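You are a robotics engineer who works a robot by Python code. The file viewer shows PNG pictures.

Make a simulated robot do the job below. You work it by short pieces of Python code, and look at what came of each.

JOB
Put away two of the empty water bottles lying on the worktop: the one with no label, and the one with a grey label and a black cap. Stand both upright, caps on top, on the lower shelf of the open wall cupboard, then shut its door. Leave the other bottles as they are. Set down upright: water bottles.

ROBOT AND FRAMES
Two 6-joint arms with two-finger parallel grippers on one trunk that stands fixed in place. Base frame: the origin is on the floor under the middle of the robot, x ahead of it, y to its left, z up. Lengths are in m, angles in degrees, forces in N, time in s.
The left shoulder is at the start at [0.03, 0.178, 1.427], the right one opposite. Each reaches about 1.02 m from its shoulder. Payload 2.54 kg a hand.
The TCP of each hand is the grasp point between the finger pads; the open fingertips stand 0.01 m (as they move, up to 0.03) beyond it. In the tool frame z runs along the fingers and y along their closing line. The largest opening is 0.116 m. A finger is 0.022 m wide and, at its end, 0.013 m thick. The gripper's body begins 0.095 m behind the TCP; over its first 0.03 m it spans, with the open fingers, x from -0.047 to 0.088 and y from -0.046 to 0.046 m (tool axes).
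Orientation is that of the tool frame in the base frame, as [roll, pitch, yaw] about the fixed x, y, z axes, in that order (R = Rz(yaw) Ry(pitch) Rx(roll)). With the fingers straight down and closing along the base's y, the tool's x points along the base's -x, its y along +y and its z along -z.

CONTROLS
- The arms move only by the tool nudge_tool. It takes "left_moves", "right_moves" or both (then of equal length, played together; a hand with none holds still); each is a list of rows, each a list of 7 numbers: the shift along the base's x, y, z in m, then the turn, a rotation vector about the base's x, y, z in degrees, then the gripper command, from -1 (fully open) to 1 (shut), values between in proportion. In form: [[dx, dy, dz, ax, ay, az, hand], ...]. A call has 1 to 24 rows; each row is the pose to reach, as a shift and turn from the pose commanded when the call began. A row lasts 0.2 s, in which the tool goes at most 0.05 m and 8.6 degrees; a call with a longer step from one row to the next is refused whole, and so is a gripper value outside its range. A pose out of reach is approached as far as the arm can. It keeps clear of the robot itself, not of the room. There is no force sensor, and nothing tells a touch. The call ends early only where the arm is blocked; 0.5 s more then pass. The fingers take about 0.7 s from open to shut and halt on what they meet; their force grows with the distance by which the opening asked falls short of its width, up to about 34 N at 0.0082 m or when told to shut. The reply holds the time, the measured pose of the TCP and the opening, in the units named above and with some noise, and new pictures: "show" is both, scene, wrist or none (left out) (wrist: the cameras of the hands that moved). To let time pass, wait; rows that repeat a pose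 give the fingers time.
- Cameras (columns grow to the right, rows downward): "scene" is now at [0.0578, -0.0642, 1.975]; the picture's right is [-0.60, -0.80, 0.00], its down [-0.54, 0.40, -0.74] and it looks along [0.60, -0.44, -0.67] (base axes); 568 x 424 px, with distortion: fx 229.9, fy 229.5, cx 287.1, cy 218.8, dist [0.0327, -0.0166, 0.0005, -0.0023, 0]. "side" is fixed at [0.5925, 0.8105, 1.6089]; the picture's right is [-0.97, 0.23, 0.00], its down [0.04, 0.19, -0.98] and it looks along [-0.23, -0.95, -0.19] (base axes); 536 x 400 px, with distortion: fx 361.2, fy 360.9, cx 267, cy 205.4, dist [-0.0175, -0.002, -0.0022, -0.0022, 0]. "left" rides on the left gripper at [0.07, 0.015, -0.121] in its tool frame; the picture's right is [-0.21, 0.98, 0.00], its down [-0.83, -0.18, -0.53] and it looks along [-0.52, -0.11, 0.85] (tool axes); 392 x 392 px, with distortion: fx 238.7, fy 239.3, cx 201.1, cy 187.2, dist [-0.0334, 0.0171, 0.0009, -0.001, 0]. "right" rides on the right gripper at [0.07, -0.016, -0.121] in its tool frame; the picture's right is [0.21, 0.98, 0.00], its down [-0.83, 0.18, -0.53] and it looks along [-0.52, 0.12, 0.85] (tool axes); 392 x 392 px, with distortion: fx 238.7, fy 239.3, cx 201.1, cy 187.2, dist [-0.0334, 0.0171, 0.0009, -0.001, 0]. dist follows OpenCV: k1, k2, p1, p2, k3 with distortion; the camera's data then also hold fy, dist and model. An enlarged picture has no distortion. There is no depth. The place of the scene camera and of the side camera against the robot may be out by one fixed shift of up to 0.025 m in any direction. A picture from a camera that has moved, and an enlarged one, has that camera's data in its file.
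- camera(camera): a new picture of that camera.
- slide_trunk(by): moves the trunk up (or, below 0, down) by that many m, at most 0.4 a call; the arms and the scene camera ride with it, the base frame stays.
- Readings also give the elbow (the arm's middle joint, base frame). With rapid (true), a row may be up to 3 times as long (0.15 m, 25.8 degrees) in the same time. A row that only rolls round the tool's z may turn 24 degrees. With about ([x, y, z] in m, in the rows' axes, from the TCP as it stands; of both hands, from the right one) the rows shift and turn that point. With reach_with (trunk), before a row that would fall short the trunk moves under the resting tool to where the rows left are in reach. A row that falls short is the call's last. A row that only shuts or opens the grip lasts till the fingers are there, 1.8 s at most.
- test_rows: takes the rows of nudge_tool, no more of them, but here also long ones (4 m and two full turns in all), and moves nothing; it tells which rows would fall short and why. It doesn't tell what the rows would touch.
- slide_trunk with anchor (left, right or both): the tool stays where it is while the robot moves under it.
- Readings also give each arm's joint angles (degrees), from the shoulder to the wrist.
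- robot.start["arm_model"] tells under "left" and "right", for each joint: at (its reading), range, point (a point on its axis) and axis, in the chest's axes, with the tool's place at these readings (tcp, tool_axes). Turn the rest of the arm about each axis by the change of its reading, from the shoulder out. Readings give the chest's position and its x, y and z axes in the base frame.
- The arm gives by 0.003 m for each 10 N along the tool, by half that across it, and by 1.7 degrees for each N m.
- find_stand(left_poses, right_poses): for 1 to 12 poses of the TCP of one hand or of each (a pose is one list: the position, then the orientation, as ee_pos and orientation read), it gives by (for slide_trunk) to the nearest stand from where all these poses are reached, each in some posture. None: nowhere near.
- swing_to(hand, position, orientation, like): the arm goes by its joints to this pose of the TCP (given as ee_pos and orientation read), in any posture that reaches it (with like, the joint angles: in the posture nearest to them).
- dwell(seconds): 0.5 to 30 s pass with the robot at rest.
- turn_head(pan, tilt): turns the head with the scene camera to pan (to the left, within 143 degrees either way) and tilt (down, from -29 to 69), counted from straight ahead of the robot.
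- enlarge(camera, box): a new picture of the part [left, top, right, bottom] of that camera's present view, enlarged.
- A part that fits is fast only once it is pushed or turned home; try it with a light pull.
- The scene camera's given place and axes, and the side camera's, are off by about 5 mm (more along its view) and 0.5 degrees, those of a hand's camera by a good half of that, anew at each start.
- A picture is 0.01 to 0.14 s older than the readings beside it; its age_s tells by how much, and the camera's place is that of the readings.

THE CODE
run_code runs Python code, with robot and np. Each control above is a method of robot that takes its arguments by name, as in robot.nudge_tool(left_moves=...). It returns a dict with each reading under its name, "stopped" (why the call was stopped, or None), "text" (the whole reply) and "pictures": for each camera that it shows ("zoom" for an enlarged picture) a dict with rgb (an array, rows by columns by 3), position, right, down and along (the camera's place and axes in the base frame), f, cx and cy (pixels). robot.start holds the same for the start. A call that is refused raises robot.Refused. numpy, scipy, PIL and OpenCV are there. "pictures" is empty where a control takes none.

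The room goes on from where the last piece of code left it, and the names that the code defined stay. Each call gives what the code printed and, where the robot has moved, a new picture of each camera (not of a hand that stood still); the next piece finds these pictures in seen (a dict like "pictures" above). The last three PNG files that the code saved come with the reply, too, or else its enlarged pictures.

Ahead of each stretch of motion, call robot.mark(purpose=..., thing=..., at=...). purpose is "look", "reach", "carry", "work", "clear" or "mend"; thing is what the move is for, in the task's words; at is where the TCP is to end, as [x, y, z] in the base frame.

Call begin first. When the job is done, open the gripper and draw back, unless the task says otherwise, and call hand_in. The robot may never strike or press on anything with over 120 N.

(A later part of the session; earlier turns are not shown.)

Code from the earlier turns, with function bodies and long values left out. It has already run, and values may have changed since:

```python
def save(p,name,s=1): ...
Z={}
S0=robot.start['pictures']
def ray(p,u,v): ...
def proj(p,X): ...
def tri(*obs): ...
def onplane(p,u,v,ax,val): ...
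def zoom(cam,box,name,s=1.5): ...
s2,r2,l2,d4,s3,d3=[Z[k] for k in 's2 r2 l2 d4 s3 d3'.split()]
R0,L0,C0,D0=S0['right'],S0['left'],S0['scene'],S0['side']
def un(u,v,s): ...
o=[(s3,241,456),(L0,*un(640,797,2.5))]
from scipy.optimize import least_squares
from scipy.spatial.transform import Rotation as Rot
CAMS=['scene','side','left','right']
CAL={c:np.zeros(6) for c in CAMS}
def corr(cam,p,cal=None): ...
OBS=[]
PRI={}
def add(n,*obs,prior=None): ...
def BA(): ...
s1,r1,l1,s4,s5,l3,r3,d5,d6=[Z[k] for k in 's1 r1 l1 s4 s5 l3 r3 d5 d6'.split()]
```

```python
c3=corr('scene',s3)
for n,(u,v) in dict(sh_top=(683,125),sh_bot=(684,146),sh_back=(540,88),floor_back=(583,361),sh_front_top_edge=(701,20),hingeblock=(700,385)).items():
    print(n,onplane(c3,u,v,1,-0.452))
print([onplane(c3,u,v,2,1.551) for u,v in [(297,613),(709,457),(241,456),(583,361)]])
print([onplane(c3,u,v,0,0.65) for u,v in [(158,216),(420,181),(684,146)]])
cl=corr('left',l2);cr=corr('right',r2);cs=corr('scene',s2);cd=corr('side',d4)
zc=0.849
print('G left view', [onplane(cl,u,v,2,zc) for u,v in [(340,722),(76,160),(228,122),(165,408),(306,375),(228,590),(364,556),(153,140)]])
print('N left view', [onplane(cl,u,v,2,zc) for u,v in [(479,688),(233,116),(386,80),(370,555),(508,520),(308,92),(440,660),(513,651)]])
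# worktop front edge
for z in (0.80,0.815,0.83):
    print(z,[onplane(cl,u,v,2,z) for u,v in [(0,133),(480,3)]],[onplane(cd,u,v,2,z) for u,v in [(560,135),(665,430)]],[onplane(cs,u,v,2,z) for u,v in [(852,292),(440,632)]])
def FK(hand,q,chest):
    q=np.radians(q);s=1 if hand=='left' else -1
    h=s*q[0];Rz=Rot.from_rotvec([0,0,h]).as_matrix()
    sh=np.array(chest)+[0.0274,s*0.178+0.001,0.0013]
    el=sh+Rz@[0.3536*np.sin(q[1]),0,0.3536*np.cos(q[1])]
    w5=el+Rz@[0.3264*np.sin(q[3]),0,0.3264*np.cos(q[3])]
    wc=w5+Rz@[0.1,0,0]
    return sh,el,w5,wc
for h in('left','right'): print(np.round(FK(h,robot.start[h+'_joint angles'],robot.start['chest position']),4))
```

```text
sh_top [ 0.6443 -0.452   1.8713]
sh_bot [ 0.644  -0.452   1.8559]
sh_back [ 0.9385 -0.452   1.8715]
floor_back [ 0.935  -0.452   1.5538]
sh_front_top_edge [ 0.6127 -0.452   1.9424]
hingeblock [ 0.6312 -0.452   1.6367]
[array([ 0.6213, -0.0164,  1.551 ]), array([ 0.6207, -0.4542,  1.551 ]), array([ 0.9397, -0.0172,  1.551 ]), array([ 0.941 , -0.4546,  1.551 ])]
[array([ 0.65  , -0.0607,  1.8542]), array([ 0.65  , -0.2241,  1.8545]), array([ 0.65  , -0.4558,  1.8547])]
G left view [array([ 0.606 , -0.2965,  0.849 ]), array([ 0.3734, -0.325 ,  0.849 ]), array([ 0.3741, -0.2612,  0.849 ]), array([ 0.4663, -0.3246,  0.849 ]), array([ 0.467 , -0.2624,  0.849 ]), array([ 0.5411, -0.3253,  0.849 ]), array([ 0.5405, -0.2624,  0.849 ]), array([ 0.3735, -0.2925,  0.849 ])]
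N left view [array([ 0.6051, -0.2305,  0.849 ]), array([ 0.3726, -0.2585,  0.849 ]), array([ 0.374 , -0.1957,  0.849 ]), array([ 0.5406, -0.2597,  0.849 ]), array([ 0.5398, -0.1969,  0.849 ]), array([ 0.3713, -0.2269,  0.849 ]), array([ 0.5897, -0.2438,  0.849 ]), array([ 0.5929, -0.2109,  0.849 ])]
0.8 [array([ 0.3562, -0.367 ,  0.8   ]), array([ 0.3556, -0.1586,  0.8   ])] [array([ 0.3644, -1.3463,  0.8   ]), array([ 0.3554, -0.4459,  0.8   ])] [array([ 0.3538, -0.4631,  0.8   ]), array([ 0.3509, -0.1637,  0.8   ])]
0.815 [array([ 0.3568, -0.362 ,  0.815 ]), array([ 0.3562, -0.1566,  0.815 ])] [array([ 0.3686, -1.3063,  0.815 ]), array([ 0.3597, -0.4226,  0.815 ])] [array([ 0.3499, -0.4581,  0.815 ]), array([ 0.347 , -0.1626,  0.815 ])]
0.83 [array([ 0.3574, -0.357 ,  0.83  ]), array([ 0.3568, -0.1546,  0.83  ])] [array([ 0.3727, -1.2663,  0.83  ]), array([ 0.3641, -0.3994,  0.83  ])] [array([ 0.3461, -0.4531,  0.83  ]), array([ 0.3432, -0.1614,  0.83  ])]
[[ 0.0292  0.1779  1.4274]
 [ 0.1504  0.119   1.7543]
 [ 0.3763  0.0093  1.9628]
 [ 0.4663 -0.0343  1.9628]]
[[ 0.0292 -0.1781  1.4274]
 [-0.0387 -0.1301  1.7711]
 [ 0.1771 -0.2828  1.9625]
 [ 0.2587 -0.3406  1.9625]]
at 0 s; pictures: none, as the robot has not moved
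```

```python
from scipy.interpolate import PchipInterpolator, CubicSpline
RD=np.diag([-1.,1,-1])
def Rof(pitch,yaw):  # pitch: 0 fingers down, 90 forward, 180 up
    return Rot.from_euler('z',yaw,degrees=True).as_matrix()@Rot.from_euler('y',-pitch,degrees=True).as_matrix()@RD
def rpy(R): return Rot.from_matrix(R).as_euler('xyz',degrees=True)
def Rrpy(e): return Rot.from_euler('xyz',e,degrees=True).as_matrix()
def gcmd(w): return float(np.clip(1-2*w/0.116,-1,1))
def IK(hand,p,R,shz):
    s=1 if hand=='left' else -1
    sh=np.array([0.029,s*0.178,shz]);wc=np.array(p)-0.245*R[:,2];d=wc-sh
    h=np.arctan2(d[1],d[0]);r=np.hypot(d[0],d[1])-0.1;D=np.hypot(r,d[2]);a=np.arctan2(r,d[2])
    A=np.arccos((.3536**2+D*D-.3264**2)/(2*.3536*D));B=np.arccos((.3264**2+D*D-.3536**2)/(2*.3264*D))
    t=Rot.from_rotvec([0,0,-h]).as_matrix()@R[:,2]
    return np.degrees([s*h,a-A,a+B,np.arctan2(t[1],-t[2]),np.arccos(t[0])]).round(1),wc.round(3)
def pose(p,R): return [float(x) for x in list(p)+list(rpy(R))]
G=[pose([0.598,-0.294,0.862],Rof(-10,0)),pose([0.597,-0.228,0.862],Rof(-10,0)),pose([0.69,-0.30,1.80],Rof(80,-10.5)),pose([0.69,-0.19,1.80],Rof(80,-1)),pose([0.52,-0.27,1.80],Rof(80,-10.5))]
for g in G: print(IK('right',g[:3],Rrpy(g[3:]),1.307))
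print(robot.find_stand(right_poses=G)['text'])
Dp=[pose([0.23,-0.51,1.47],Rof(170,0)),pose([0.23,-0.51,1.60],Rof(180,0)),pose([0.33,-0.19,1.60],Rof(180,0)),pose([0.58,-0.08,1.60],Rof(145,0))]
for g in Dp: print(IK('right',g[:3],Rrpy(g[3:]),1.307),IK('right',g[:3],Rrpy(g[3:]),1.15))
print(robot.find_stand(right_poses=Dp)['text'])
print(IK('left',[0.36,0.145,1.64],Rof(50,-45),1.307))
```

```text
(array([ 10.7,  78.4, 147.4,  -1.9,  99.8]), array([ 0.641, -0.294,  1.103]))
(array([  4.7,  77.5, 149.2,  -0.8, 100. ]), array([ 0.64 , -0.228,  1.103]))
(array([10.4, 10.4, 54.9, -0.4, 10. ]), array([ 0.453, -0.256,  1.843]))
(array([ 1.1,  8.4, 55.3,  0.4, 10. ]), array([ 0.449, -0.186,  1.843]))
(array([ 10.7, -16.8,  52.9,   1.2,  10. ]), array([ 0.283, -0.226,  1.843]))
by: -0.1
(array([ 64.5,  45.5, 177.3, 171. ,  85.7]), array([ 0.187, -0.51 ,  1.229])) (array([ 64.5,  12.9, 144.6, 171. ,  85.7]), array([ 0.187, -0.51 ,  1.229]))
(array([ 58.8,  20.7, 150. , 180. ,  90. ]), array([ 0.23 , -0.51 ,  1.355])) (array([ 58.8,  -0.4, 117.1, 180. ,  90. ]), array([ 0.23 , -0.51 ,  1.355]))
(array([  2.3,  11.4, 156.2, 180. ,  90. ]), array([ 0.33 , -0.19 ,  1.355])) (array([  2.3, -15.7, 114.5, 180. ,  90. ]), array([ 0.33 , -0.19 ,  1.355]))
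(array([ -13.4,   17.5,  138.6, -170.8,   56.1]), array([ 0.439, -0.08 ,  1.399])) (array([ -13.4,    2. ,  108.6, -170.8,   56.1]), array([ 0.439, -0.08 ,  1.399]))
by: -0.2
(array([ 26.7, -26. ,  58.1, -48.5,  76.1]), array([0.227, 0.278, 1.797]))
at 0 s; pictures: scene, side
```

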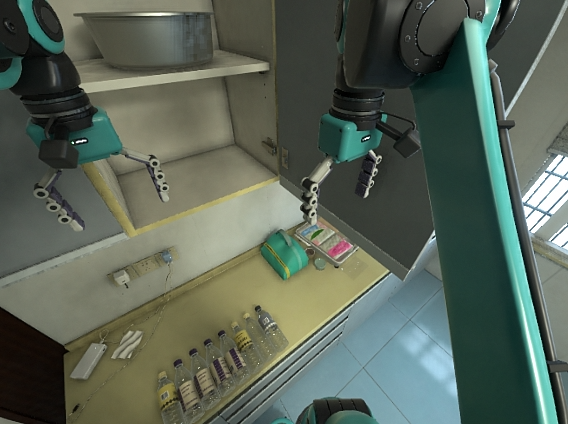

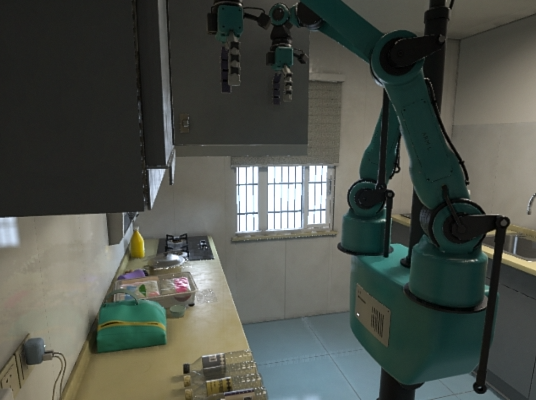

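```python
CMD={}
def sync(r,grips=None):
    for h in('left','right'):
        g=CMD[h][2] if h in CMD else -1.
        CMD[h]=[np.array(r[h+'_ee_pos'],float),Rrpy(r[h+'_orientation']),g]
def brief(r):
    print('stopped:',r['stopped'],'t',r['clock'])
    for h in('left','right'):
        print(h,r[h+'_ee_pos'],r[h+'_orientation'],r[h+'_grip_width'],r[h+'_joint angles'])
    print('chest',r['chest position'])
def dense(W,k=600):
    # W rows: x,y,z,pitch,yaw,grip
    W=np.array(W,float)
    d=np.maximum(np.linalg.norm(np.diff(W[:,:3],axis=0),axis=1)/.05,np.linalg.norm(np.diff(W[:,3:5],axis=0),axis=1)/8.6)
    t=np.r_[0,np.cumsum(np.maximum(d,1e-3)**.75)]
    Q=PchipInterpolator(t,W)(np.linspace(0,t[-1],k))
    e=np.maximum(np.linalg.norm(np.diff(Q[:,:3],axis=0),axis=1)/.05,np.linalg.norm(np.diff(Q[:,3:5],axis=0),axis=1)/8.6)
    return Q,np.r_[0,np.cumsum(e+1e-9)]
def sample(W,n=None,v=.9,up=2.5,dn=3.5):
    Q,s=dense(W)
    def prof(n):
        i=np.arange(n)+.5
        return np.minimum(1,np.minimum((i+.3)/up,(n-i+.1)/dn))
    if n is None:
        n=2
        while s[-1]/prof(n).sum()>v: n+=1
    u=np.cumsum(prof(n));u=u/u[-1]*s[-1]
    return np.stack([np.interp(u,s,Q[:,j]) for j in range(Q.shape[1])],1)
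def torows(hand,S):
    p0,R0_,_=CMD[hand]
    return [[float(x) for x in np.r_[q[:3]-p0,np.degrees(Rot.from_matrix(Rof(q[3],q[4])@R0_.T).as_rotvec()),np.clip(q[5],-1,1)]] for q in S]
ST={}
def go(right=None,left=None,show='none',test=False,**kw):
    a={}
    if right is not None:a['right_moves']=torows('right',right)
    if left is not None:a['left_moves']=torows('left',left)
    if test:
        print(robot.test_rows(**a)['text']);return
    r=robot.nudge_tool(**a,**({} if show=='none' else dict(show=show)),**kw)
    for h,S in(('right',right),('left',left)):
        if S is not None:
            q=S[-1];CMD[h]=[np.array(q[:3]),Rof(q[3],q[4]),q[5]];ST[h]=list(q)
    brief(r)
    if r['stopped']: print(r['text'])
    return r
robot.mark(purpose='reach',thing='water bottle with a grey label and a black cap',at=[0.597,-0.294,0.863])
r=robot.slide_trunk(by=-0.12);brief(r);sync(r)
ST['right']=list(CMD['right'][0])+[0,0,-1];ST['left']=list(CMD['left'][0])+[0,0,-1]
g0=gcmd(0.052)
SR=sample([ST['right'],[0.47,-0.31,1.24,-5,0,-0.4],[0.612,-0.294,0.95,-10,0,g0]])
SL=sample([ST['left'],[0.36,0.16,1.64,50,-45,-1]],n=len(SR))
print(len(SR));go(SR,SL,test=True)
```

```text
stopped: None t 2.2
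left [0.4693, -0.0348, 1.596] [179.9, 0.0, -180.0] 0.1162 [-25.9, 22.6, 0.0, 50.1, 0.0, 90.0, 25.9]
right [0.2629, -0.3422, 1.5954] [179.9, -0.1, -180.0] 0.116 [35.3, -13.6, 0.0, 54.1, 0.0, 90.0, -35.3]
chest [0.0017, -0.0002, 1.3058]
19
every row is in reach
at 2 s; pictures: scene, right, left, side
```

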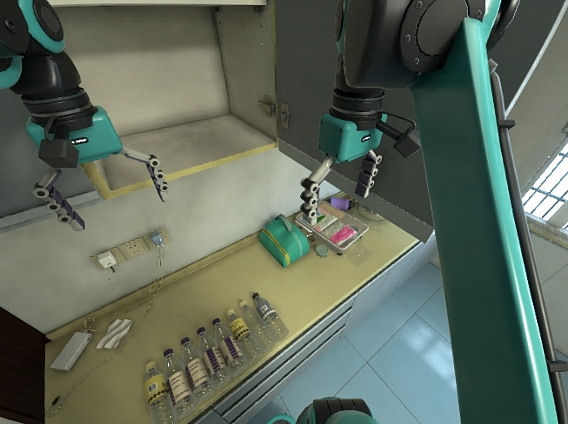

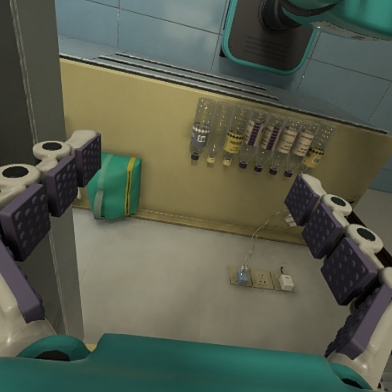

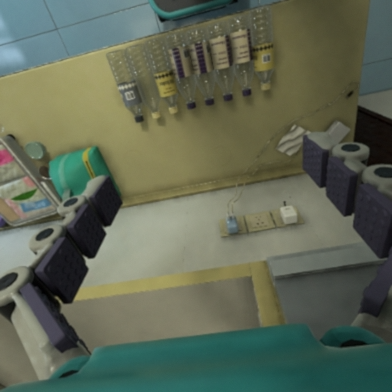

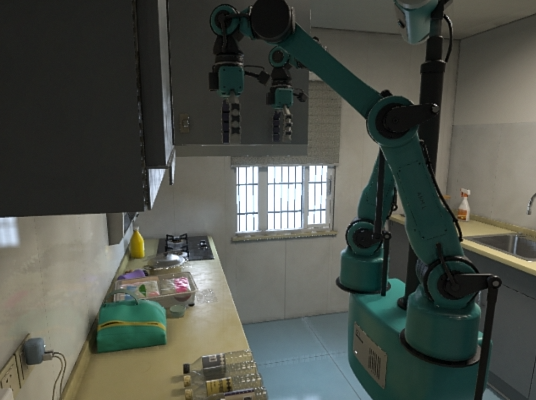

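```python
l4=zoom('left',[215,190,315,300],'l4',2)
s6=zoom('scene',[70,100,290,215],'s6',2)
print(np.round(SR[:,:3],3).tolist())
r=go(SR,SL)
r5=zoom('right',[100,60,300,260],'r5',2)
```

```text
[[0.271, -0.341, 1.583], [0.288, -0.338, 1.556], [0.311, -0.334, 1.518], [0.334, -0.33, 1.48], [0.357, -0.326, 1.441], [0.38, -0.323, 1.403], [0.402, -0.32, 1.364], [0.424, -0.316, 1.325], [0.445, -0.313, 1.286], [0.467, -0.31, 1.246], [0.487, -0.308, 1.207], [0.508, -0.305, 1.167], [0.528, -0.303, 1.127], [0.548, -0.3, 1.087], [0.567, -0.298, 1.047], [0.587, -0.296, 1.006], [0.6, -0.295, 0.976], [0.609, -0.294, 0.957], [0.612, -0.294, 0.95]]
stopped: None t 7.5
left [0.3602, 0.1606, 1.6402] [-179.7, 50.0, 135.4] 0.1162 [31.1, -25.3, 0.0, 57.8, 49.2, 79.4, -80.8]
right [0.6108, -0.2942, 0.951] [-179.7, -10.2, 179.8] 0.0521 [10.5, 66.5, 0.0, 140.6, -2.0, 99.7, -10.5]
chest [0.0032, -0.0004, 1.3068]
at 8 s; pictures: scene, right, left, side, l4.png, s6.png, r5.png
```

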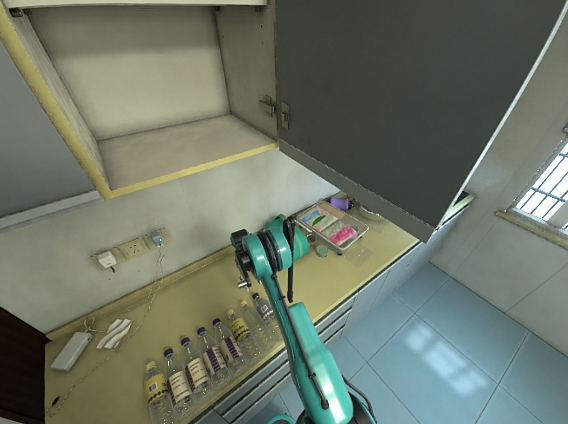

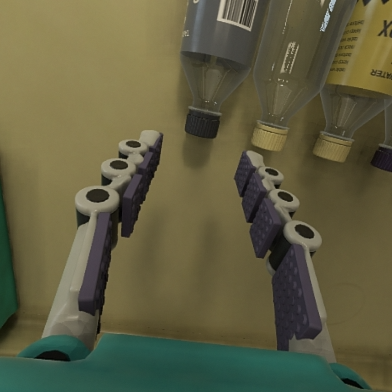

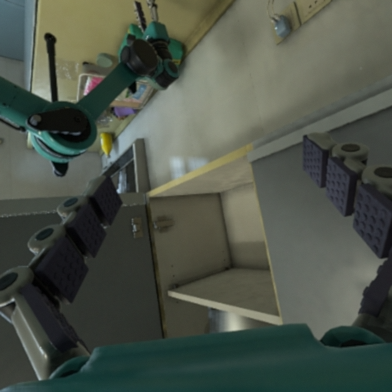

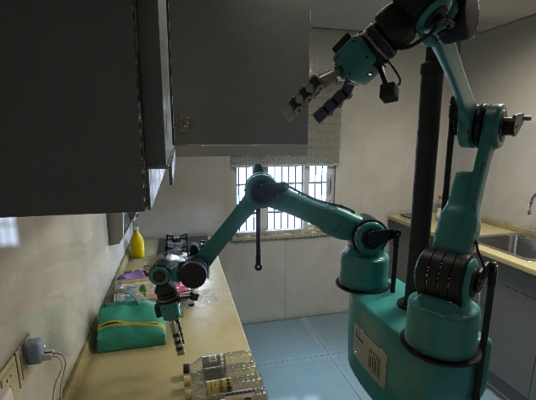

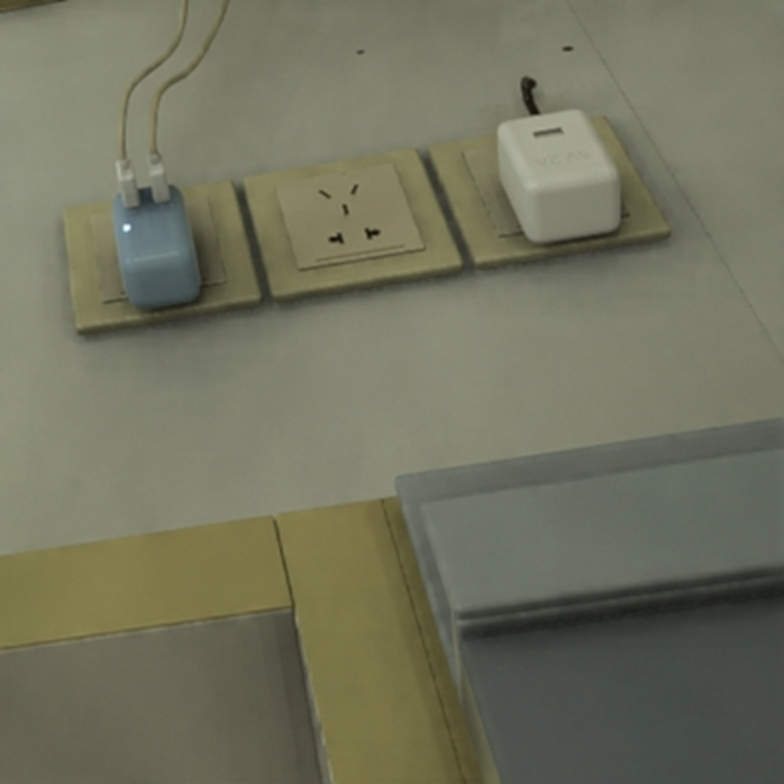

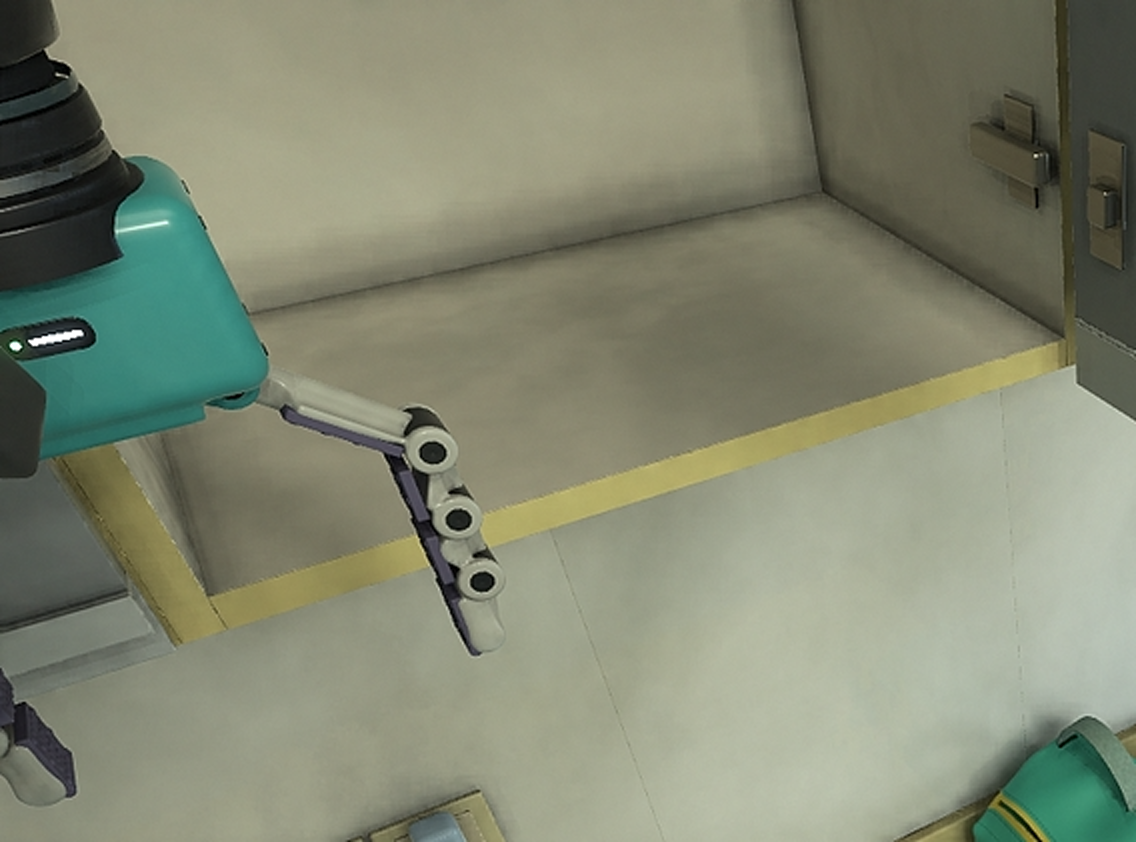

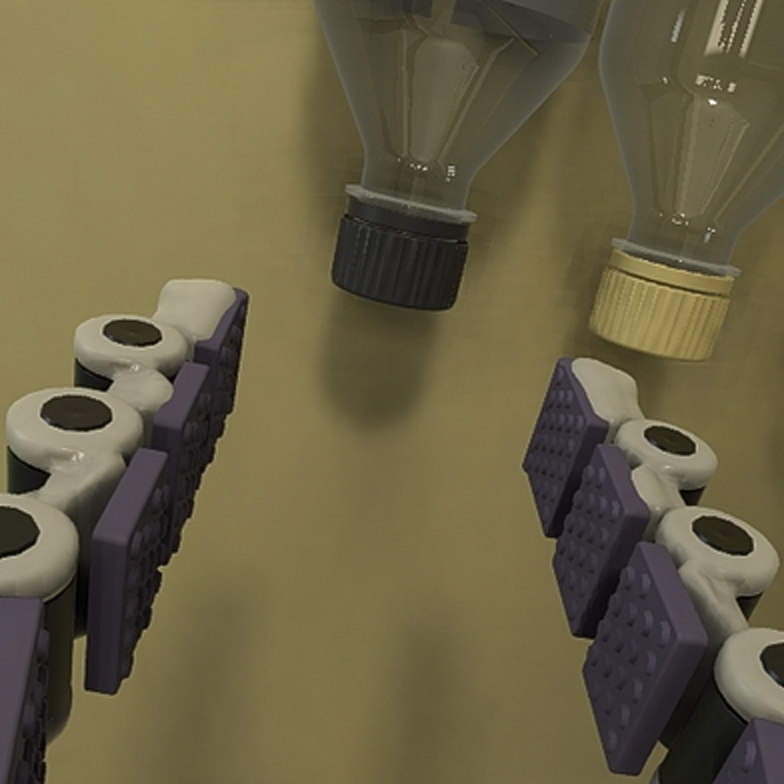

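```python
l5=zoom('left',[120,130,280,300],'l5',2.5)
d7=zoom('side',[150,300,270,400],'d7',2)
add('capG',('right',r5,402,256,.003));add('capN',('right',r5,662,307,.003))
add('cupLF',('left',l4,293,608),('scene',s6,210,597));add('cupLFb',('left',l4,274,516),('scene',s6,226,629))
add('cupRF',('scene',s6,1063,339));add('hp_b',('scene',s6,1123,268));add('hp_t',('scene',s6,1125,140))
add('cupRB',('scene',s6,823,191),('scene',s3,583,361))
P=BA()
```

```text
Lf [ 0.4699 -0.0928  1.7064] sd [0.9 1.5 2.1] [0.4]
Rf [ 0.2613 -0.4009  1.7062] sd [0.9 1.4 1.9] [0.3, 0.3]
bar [ 0.5051 -0.2855  0.8813] sd [2.  2.  4.6] [0.6, 0.3, 0.2, 0.2]
cap6 [0.5857 0.0342 0.8618] sd [3.2 2.6 7.5] [0.6, 1.3, 1.0]
cap8 [0.5795 0.1669 0.8519] sd [3.2 3.3 7.9] [0.5, 0.2, 0.4]
capG [ 0.5938 -0.2918  0.8529] sd [1.8 1.6 4.7] [0.1, 0.3, 0.3, 0.4, 0.1]
capN [ 0.5925 -0.2266  0.8539] sd [1.8 1.8 4. ] [0.2, 0.2, 0.1, 0.2, 0.2]
capY [ 0.5894 -0.1615  0.8538] sd [2.1 2.  4.6] [0.2, 0.1, 0.3, 0.3]
cup [ 0.6217 -0.7411  0.8449] sd [4.3 7.5 9.3] [0.1, 0.1, 0.1]
cupLB [ 0.9391 -0.0161  1.5509] sd [37.7  2.7 18.8] [0.1, 0.1]
cupLF [ 0.6226 -0.0148  1.5499] sd [2.7 1.5 2.6] [0.5, 0.2, 0.2, 0.5, 0.3]
cupLFb [ 0.6207 -0.0145  1.5344] sd [3.1 1.5 3. ] [0.1, 0.4, 0.5, 0.4]
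cupRB [ 0.9303 -0.4493  1.5553] sd [18.7  8.2  7.8] [0.1, 0.1]
cupRF [ 0.6181 -0.4498  1.5536] sd [5.9 3.5 3.9] [0.8, 0.2, 0.3]
doorlip [ 0.1318 -0.4467  1.5347] sd [1.7 2.9 3. ] [0.1, 0.2]
doorlow [ 0.1319 -0.4453  1.5739] sd [1.7 2.9 2.9] [0.3, 0.5]
hp_b [ 0.55   -0.4423  1.6165] sd [2.1 1.8 2.1] [0.7, 0.3, 0.7, 0.3]
hp_t [ 0.5477 -0.442   1.6768] sd [2.1 1.8 2. ] [0.9, 0.1, 0.4, 0.9]
scene [1.  0.  1.9] [ 0.   -0.22 -0.32]
side [ 0.2 -0.1 -1.2] [0.17 0.32 0.05]
left [-0.5 -0.1 -1.9] [0.2  0.09 0.06]
right [0.8 0.8 5.6] [-0.2  -0.02  0.06]
shift [-0.0047 -0.0108 -0.0045]
at 8 s; pictures: l5.png, d7.png
```

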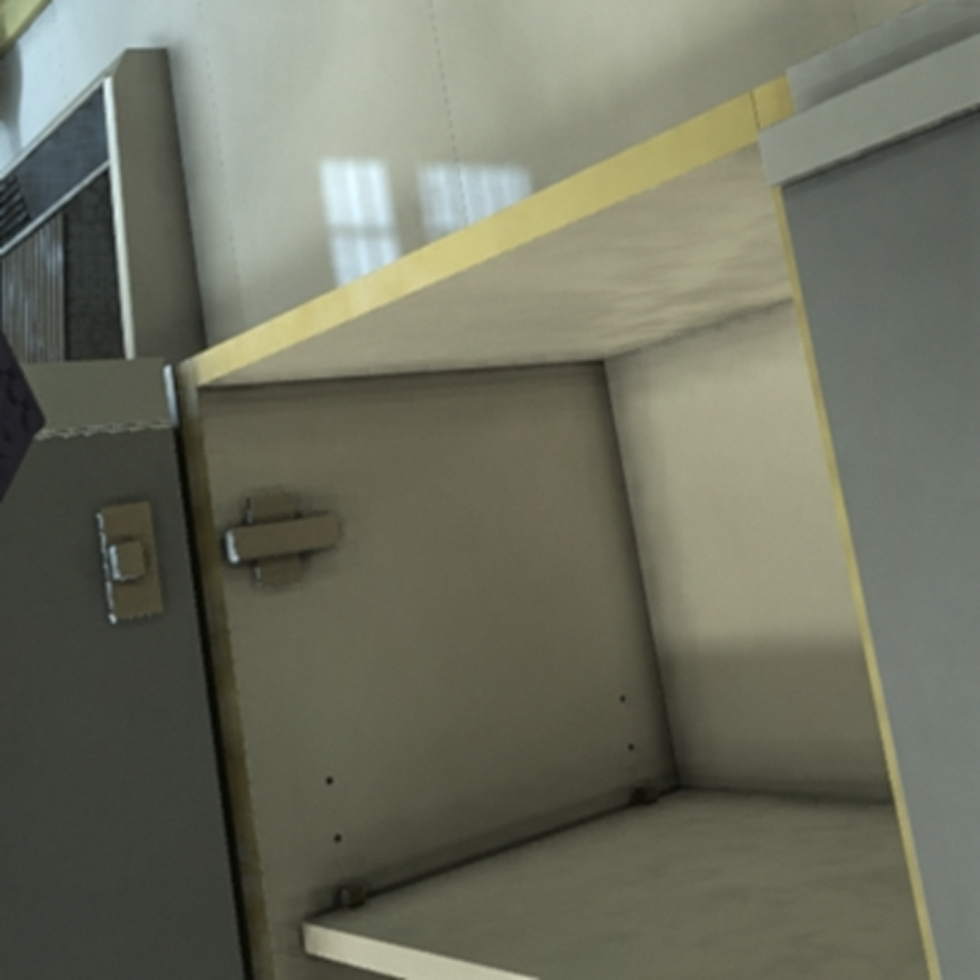

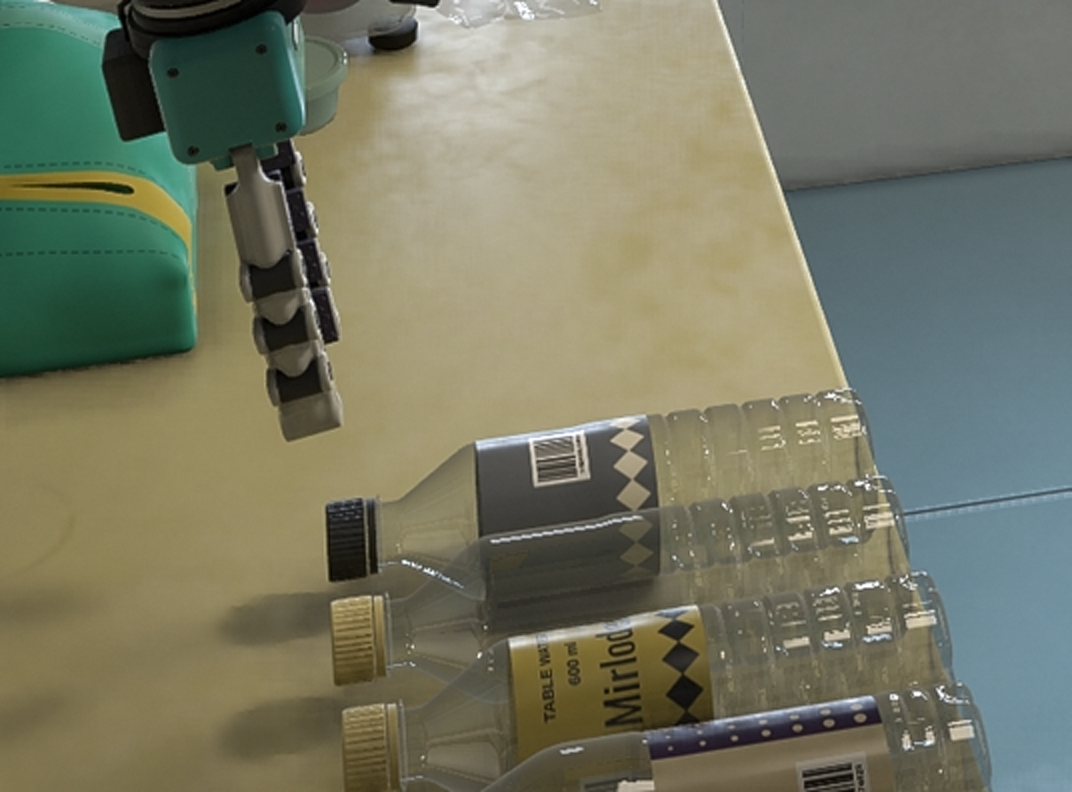

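```python
add('cupRF',('left',l5,198,387));add('cupRB',('left',l5,604,359));add('hp_b',('left',l5,98,511));add('hp_t',('left',l5,112,623))
add('cupLFb',('left',l5,750,92));add('cupLF',('left',l5,758,143))
add('shB',('left',l5,304,920),('scene',s3,684,146));add('shT',('left',l5,305,950),('scene',s3,683,125))
pR=np.array(r['right_ee_pos']);RR=Rrpy(r['right_orientation'])
def intool(cam,p,u,v,ax,val,pR,RR):
    o,d=ray(corr(cam,p),u,v);o=RR.T@(o-pR);d=RR.T@d;return (o+d*(val-o[ax])/d[ax]).round(4)
for u,v in[(246,291),(563,357),(216,345),(607,427)]: print(intool('right',r5,u,v,0,0.011,pR,RR))
print('side tip',intool('side',d7,314,434,1,0.036,pR,RR),intool('side',d7,330,342,1,-0.026,pR,RR))
P=BA()
for z in (0.845,0.85,0.855):
    c=corr('right',r5);print(z,[onplane(c,u,v,2,z) for u,v in[(333,270),(460,293),(345,215),(468,237),(591,318),(715,347)]])
```

```text
[ 0.011  -0.0263  0.0267]
[0.011  0.028  0.0265]
[ 0.011  -0.0274  0.0038]
[0.011  0.031  0.0023]
side tip [0.0004 0.036  0.0254] [ 0.0079 -0.026   0.0248]
Lf [ 0.4699 -0.0928  1.7062] sd [0.9 1.5 2. ] [0.4]
Rf [ 0.2614 -0.4008  1.7058] sd [0.9 1.3 1.6] [0.4, 0.2]
bar [ 0.5046 -0.2846  0.8805] sd [1.7 1.8 4.1] [0.6, 0.3, 0.2, 0.2]
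cap6 [0.5851 0.0353 0.861 ] sd [2.9 2.2 7.2] [0.5, 1.3, 1.0]
cap8 [0.5789 0.1681 0.8511] sd [2.9 3.  7.5] [0.6, 0.2, 0.4]
capG [ 0.5934 -0.2911  0.8518] sd [1.5 1.4 4.2] [0.1, 0.4, 0.2, 0.3, 0.1]
capN [ 0.592  -0.2256  0.853 ] sd [1.5 1.5 3.4] [0.2, 0.2, 0.0, 0.1, 0.2]
capY [ 0.5889 -0.1605  0.8531] sd [1.8 1.7 4.1] [0.2, 0.1, 0.3, 0.3]
cup [ 0.6215 -0.74    0.8439] sd [4.1 7.4 8.8] [0.1, 0.1, 0.2]
cupLB [ 0.9391 -0.0153  1.5502] sd [35.7  2.5 17.9] [0.1, 0.1]
cupLF [ 0.6202 -0.0145  1.551 ] sd [1.3 1.4 1.4] [0.4, 0.2, 0.9, 0.8, 0.3, 0.7]
cupLFb [ 0.6201 -0.014   1.5339] sd [1.3 1.4 1.5] [0.2, 0.4, 0.4, 0.6, 0.6]
cupRB [ 0.9384 -0.4518  1.5512] sd [4.2 3.2 2.4] [0.3, 0.4, 0.1]
cupRF [ 0.6196 -0.4501  1.5521] sd [2.3 2.2 1.9] [0.8, 0.3, 0.2, 0.1]
doorlip [ 0.1318 -0.4465  1.5344] sd [1.6 2.8 2.6] [0.1, 0.2]
doorlow [ 0.1319 -0.445   1.5736] sd [1.6 2.9 2.6] [0.2, 0.5]
hp_b [ 0.5495 -0.4416  1.6163] sd [1.6 1.7 1.6] [0.8, 0.2, 0.9, 0.4, 0.5]
hp_t [ 0.5487 -0.4419  1.6759] sd [1.7 1.7 1.5] [1.0, 0.4, 0.4, 0.8, 0.5]
shB [ 0.6412 -0.4499  1.8541] sd [3.  2.8 1.8] [0.0, 0.0]
shT [ 0.639  -0.4486  1.8696] sd [3.  2.8 1.9] [0.3, 0.3]
scene [ 1.1 -0.1  2.3] [-0.05 -0.26 -0.35]
side [ 0.3 -0.1 -1.8] [0.15 0.32 0.  ]
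left [-0.3 -0.8 -2. ] [0.21 0.13 0.07]
right [1.4 0.5 5.3] [-0.19  0.01  0.06]
shift [-0.0049 -0.0106 -0.0044]
0.845 [array([ 0.601 , -0.3069,  0.845 ]), array([ 0.6001, -0.2744,  0.845 ]), array([ 0.5874, -0.3064,  0.845 ]), array([ 0.5863, -0.2756,  0.845 ]), array([ 0.5994, -0.2398,  0.845 ]), array([ 0.6001, -0.2056,  0.845 ])]
0.85 [array([ 0.6002, -0.3069,  0.85  ]), array([ 0.5993, -0.2751,  0.85  ]), array([ 0.5869, -0.3064,  0.85  ]), array([ 0.5858, -0.2763,  0.85  ]), array([ 0.5987, -0.2412,  0.85  ]), array([ 0.5994, -0.2077,  0.85  ])]
0.855 [array([ 0.5994, -0.3068,  0.855 ]), array([ 0.5986, -0.2757,  0.855 ]), array([ 0.5864, -0.3064,  0.855 ]), array([ 0.5854, -0.277 ,  0.855 ]), array([ 0.598 , -0.2426,  0.855 ]), array([ 0.5986, -0.2099,  0.855 ])]
at 8 s; pictures: none, as the robot has not moved
```

```python
S=sample([ST['right'],[0.597,-0.2912,0.864,-10,0,g0]],v=.55,up=1.5,dn=3)
S=np.vstack([S,S[-1]]);S[-1,5]=1
print(len(S))
r=go(S)
r6=zoom('right',[100,60,300,260],'r6',2)
d8=zoom('side',[150,300,270,400],'d8',2)
```

```text
7
stopped: None t 9.8
left [0.3601, 0.1605, 1.6401] [-179.7, 50.1, 135.3] 0.1162 [31.1, -25.3, 0.0, 57.8, 49.2, 79.4, -80.8]
right [0.5943, -0.2893, 0.867] [-179.7, -10.3, 179.8] 0.0303 [10.3, 76.5, 0.0, 148.5, -2.0, 99.9, -10.3]
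chest [0.0032, -0.0004, 1.3068]
at 10 s; pictures: scene, right, side, r6.png, d8.png
```

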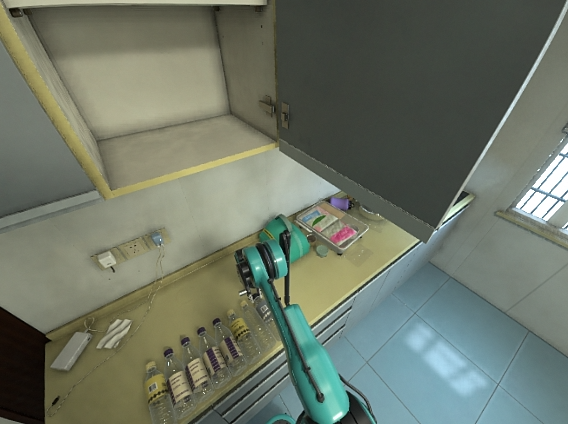

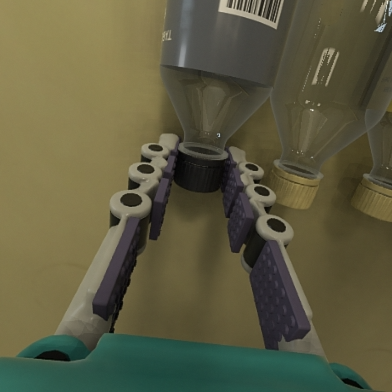

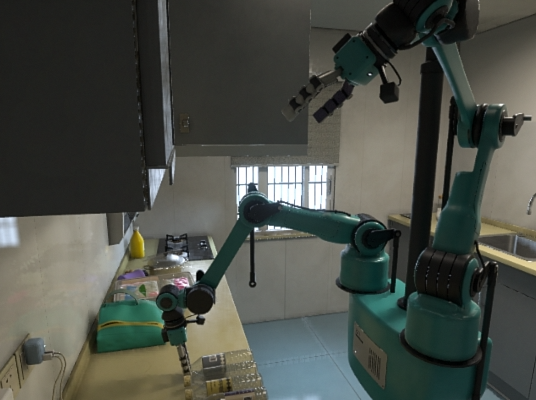

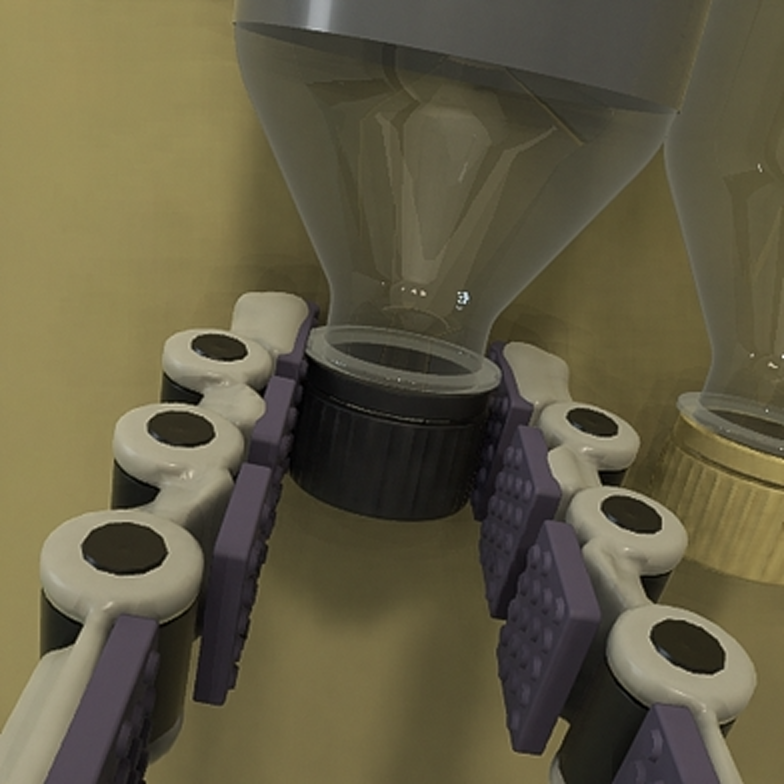

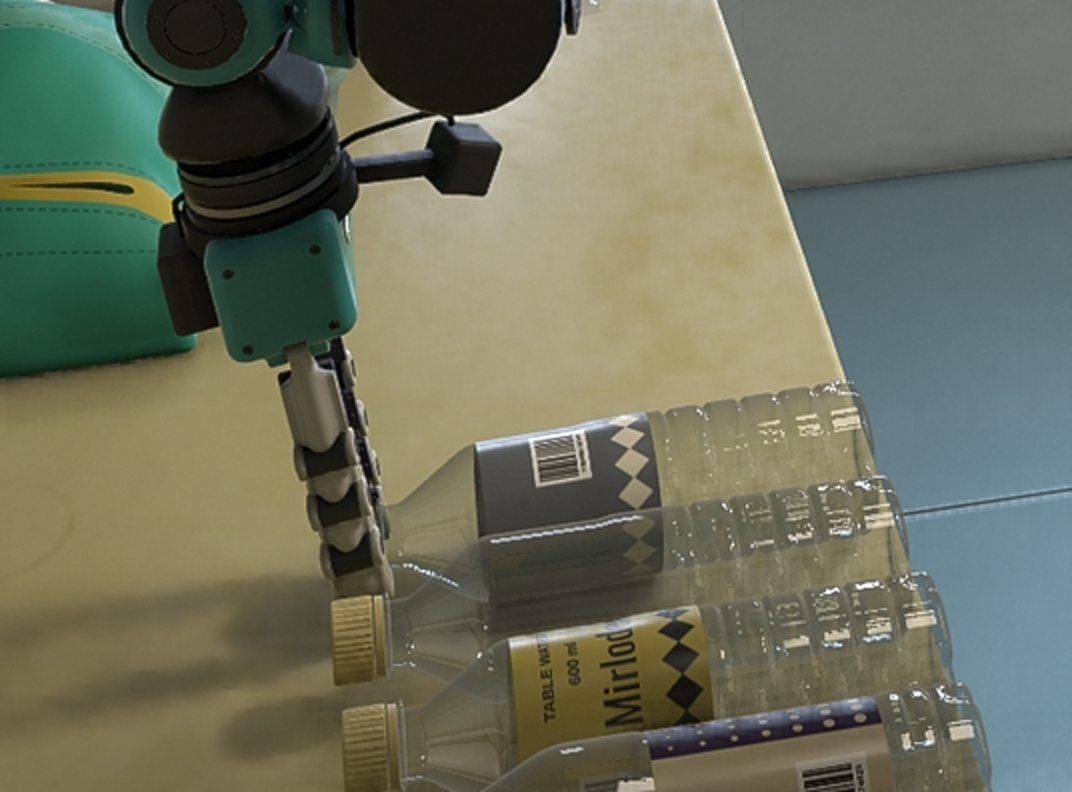

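```python
S=sample([ST['right'],[0.595,-0.293,0.96,-8,-0.5,1],[0.58,-0.292,1.20,22,-6,1],[0.548,-0.285,1.50,60,-11,1],[0.538,-0.277,1.73,78,-11,1],[0.548,-0.279,1.795,80,-11,1]],n=24,up=3.5,dn=3.5)
print(np.linalg.norm(np.diff(S[:,:3],axis=0),axis=1).round(3))
for q in S[::3]: print(q[:5].round(3),IK('right',q[:3],Rof(q[3],q[4]),1.307))
go(S,test=True)
robot.mark(purpose='carry',thing='water bottle with a grey label and a black cap',at=[0.69,-0.305,1.776])
r=go(S)
d9=zoom('side',[130,0,290,170],'d9',2)
l6=zoom('left',[90,130,280,320],'l6',2.5)
```

```text
[0.023 0.036 0.045 0.045 0.045 0.045 0.045 0.045 0.045 0.045 0.045 0.045
 0.045 0.045 0.045 0.045 0.045 0.045 0.045 0.045 0.033 0.02  0.008]
[ 5.970e-01 -2.910e-01  8.740e-01 -9.965e+00 -9.000e-03] (array([ 10.5,  76.5, 147.2,  -1.8,  99.8]), array([ 0.639, -0.292,  1.116]))
[ 0.594 -0.293  0.978 -7.17  -0.684] (array([ 11. ,  60.8, 142.5,  -1.3,  97.1]), array([ 0.625, -0.293,  1.221]))
[ 0.587 -0.293  1.111  9.294 -3.832] (array([ 12.2,  36.1, 137.2,   1.4,  80.8]), array([ 0.547, -0.29 ,  1.353]))
[ 0.576 -0.292  1.245 27.862 -6.936] (array([ 13. ,  12.9, 125.6,   3.2,  62.3]), array([ 0.462, -0.278,  1.462]))
[ 0.56  -0.289  1.378 45.846 -9.742] (array([ 12.7,  -6.6, 109.6,   3.1,  44.2]), array([ 0.387, -0.259,  1.549]))
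[  0.547  -0.285   1.512  61.101 -11.   ] (array([ 12.1, -18.4,  92.2,   1.9,  28.9]), array([ 0.337, -0.244,  1.63 ]))
[  0.54   -0.279   1.645  72.826 -11.   ] (array([ 11.4, -21.4,  75.5,   1.1,  17.2]), array([ 0.31 , -0.234,  1.718]))
[  0.542  -0.278   1.768  79.389 -11.   ] (array([ 11. , -16.3,  59.4,  -0. ,  10.6]), array([ 0.305, -0.232,  1.813]))
every row is in reach
stopped: None t 15.2
left [0.3598, 0.161, 1.6401] [-179.7, 50.1, 135.3] 0.1162 [30.8, -25.1, 0.0, 57.9, 49.1, 79.3, -80.6]
right [0.5482, -0.2765, 1.7985] [179.5, 80.0, 168.3] 0.0303 [10.4, -13.1, 0.0, 54.2, -5.0, 10.0, 5.2]
chest [0.0014, 0.0003, 1.306]
at 15 s; pictures: scene, right, side, d9.png, l6.png
```

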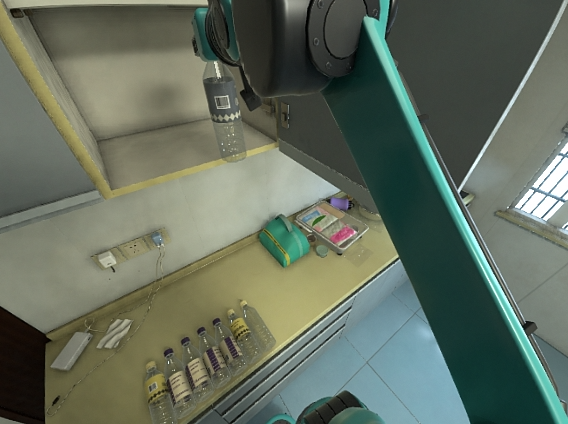

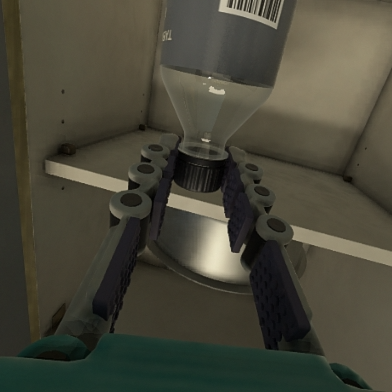

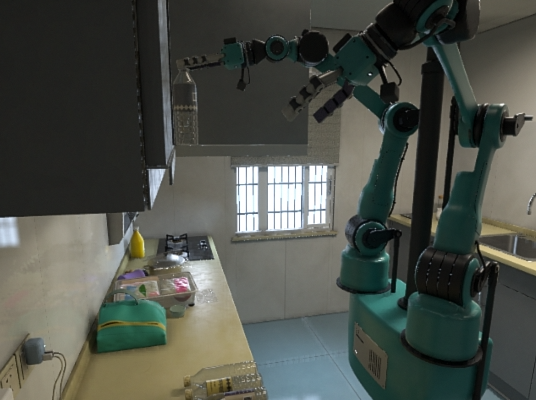

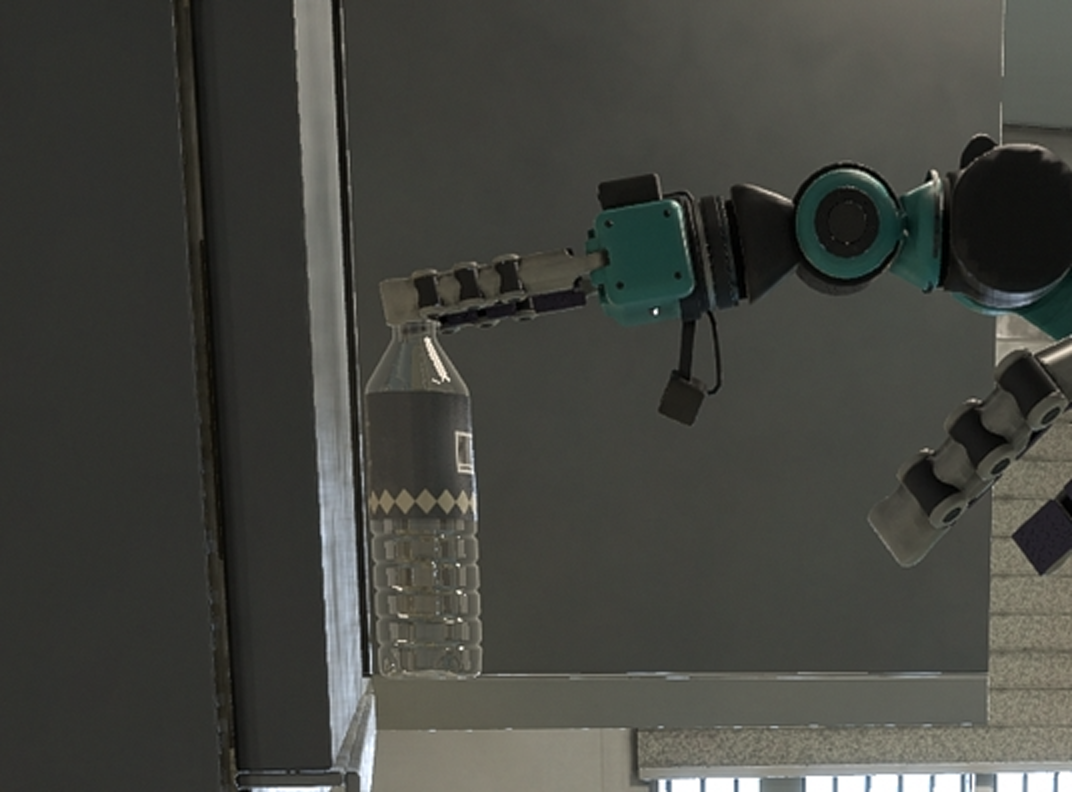

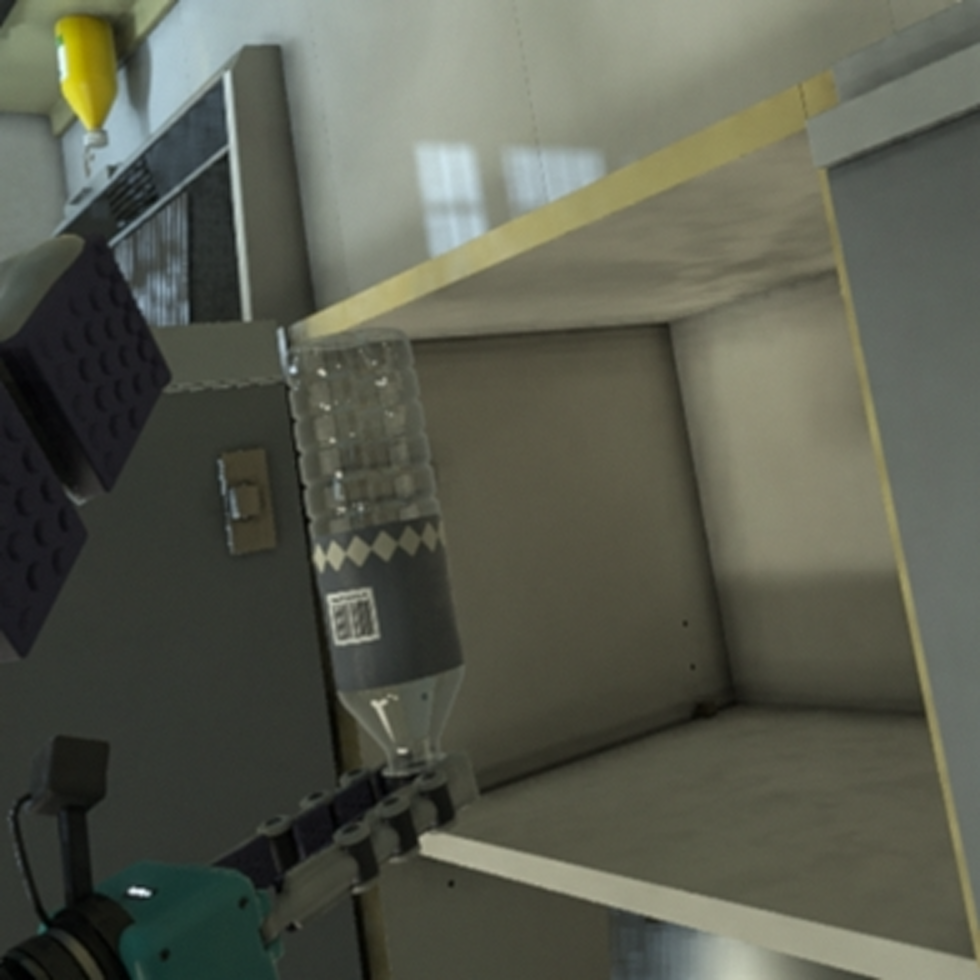

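```python
s7=zoom('scene',[180,50,290,175],'s7',2)
def axisfit(edges,r0=0.0315,p0=(0.56,-0.28),zb=1.57):
    # edges: (cam,pic,u,v) on the silhouette of the cylinder
    R=[ray(corr(c,p),u,v) for c,p,u,v in edges]
    def f(x):
        a=np.array([x[2],x[3],1.]);a/=np.linalg.norm(a);c=np.array([x[0],x[1],zb])
        return [abs((o-c)@np.cross(d,a))/np.linalg.norm(np.cross(d,a))-x[4] for o,d in R]+[(x[4]-r0)*.1]
    s=least_squares(f,[p0[0],p0[1],0,0,r0]);print('axis at zb',s.x[:2].round(4),'tilt x,y deg',np.degrees(s.x[2:4]).round(2),'r',s.x[4].round(4),(s.fun*1000).round(1));return s.x
E=[('side',d9,366,397),('side',d9,471,397),('side',d9,378,660),('side',d9,483,660),('left',l6,338,690),('left',l6,464,664),('left',l6,290,365),('left',l6,413,350)]
x=axisfit(E)
print('base near rim',onplane(corr('side',d9),430,678,1,x[1]+0.02),onplane(corr('side',d9),430,678,1,x[1]-0.0))
zs=[1.565,1.57,1.575]
def circle(c,rad,n=60): t=np.linspace(0,2*np.pi,n);return np.c_[c[0]+rad*np.cos(t),c[1]+rad*np.sin(t),np.full(n,c[2])]
for z in zs:
    print(z,proj(corr('side',d9),circle([x[0],x[1],z],0.026))[:,1].max().round(1),proj(corr('left',l6),circle([x[0],x[1],z],0.026))[:,1].min().round(1),proj(corr('scene',s7),circle([x[0],x[1],z],0.026))[:,1].max().round(1))
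```

```text
axis at zb [ 0.5598 -0.2789] tilt x,y deg [0.38 1.41] r 0.031 [-0.2 -0.1  0.9  0.8 -0.5 -0.4 -0.2 -0.3 -0.1]
base near rim [ 0.5614 -0.2589  1.5776] [ 0.5609 -0.2789  1.5771]
1.565 699.2 306.9 787.7
1.57 690.9 316.8 775.2
1.575 682.5 326.7 762.6
at 15 s; pictures: s7.png
```

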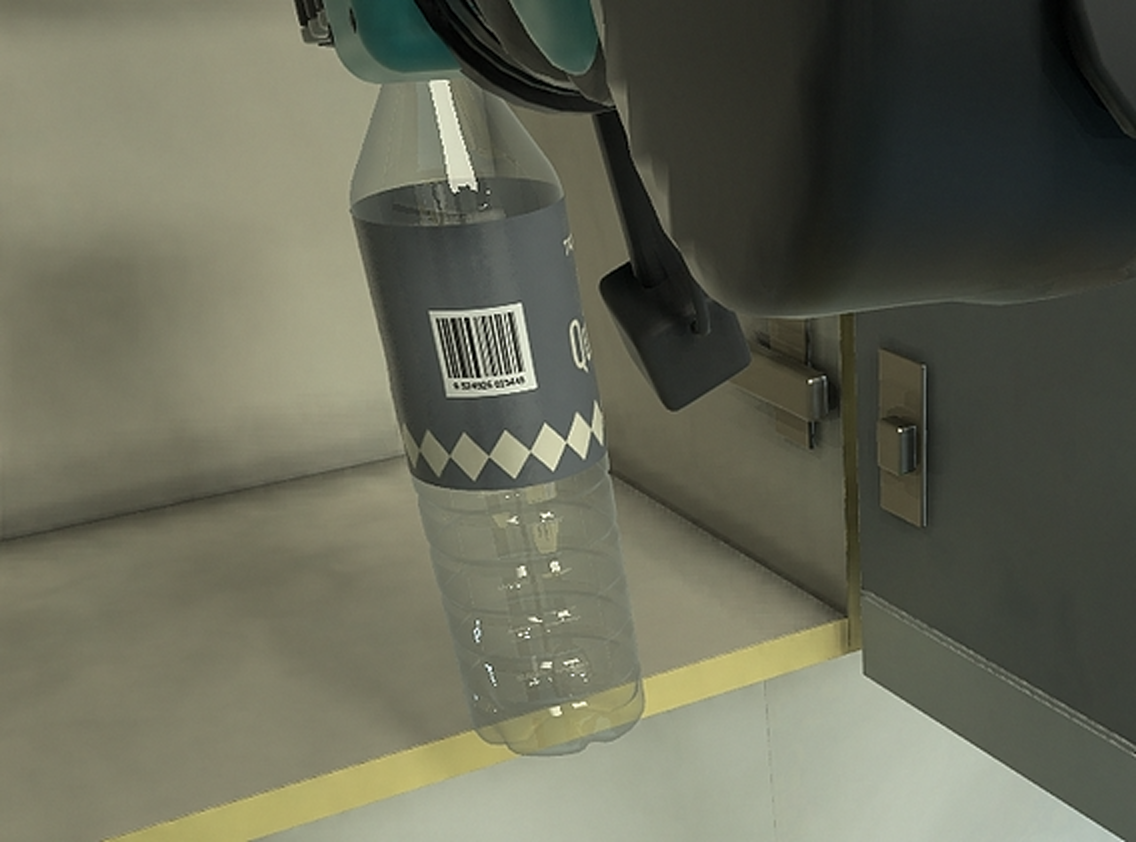

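```python
E2=E+[('scene',s7,352,215),('scene',s7,566,205),('scene',s7,471,705),('scene',s7,644,690)]
x=axisfit(E2)
rr=robot.camera(camera='right');print({k:v for k,v in rr.items() if k not in('pictures','text')})
```

```text
axis at zb [ 0.5607 -0.2838] tilt x,y deg [0.28 1.91] r 0.0311 [-0.9  0.6 -0.1  1.9 -1.5  0.7 -1.6  1.3 -0.7  0.4 -0.8  0.7 -0. ]
{'stopped': None, 'taken': ''}
at 15 s; pictures: none, as the robot has not moved
```

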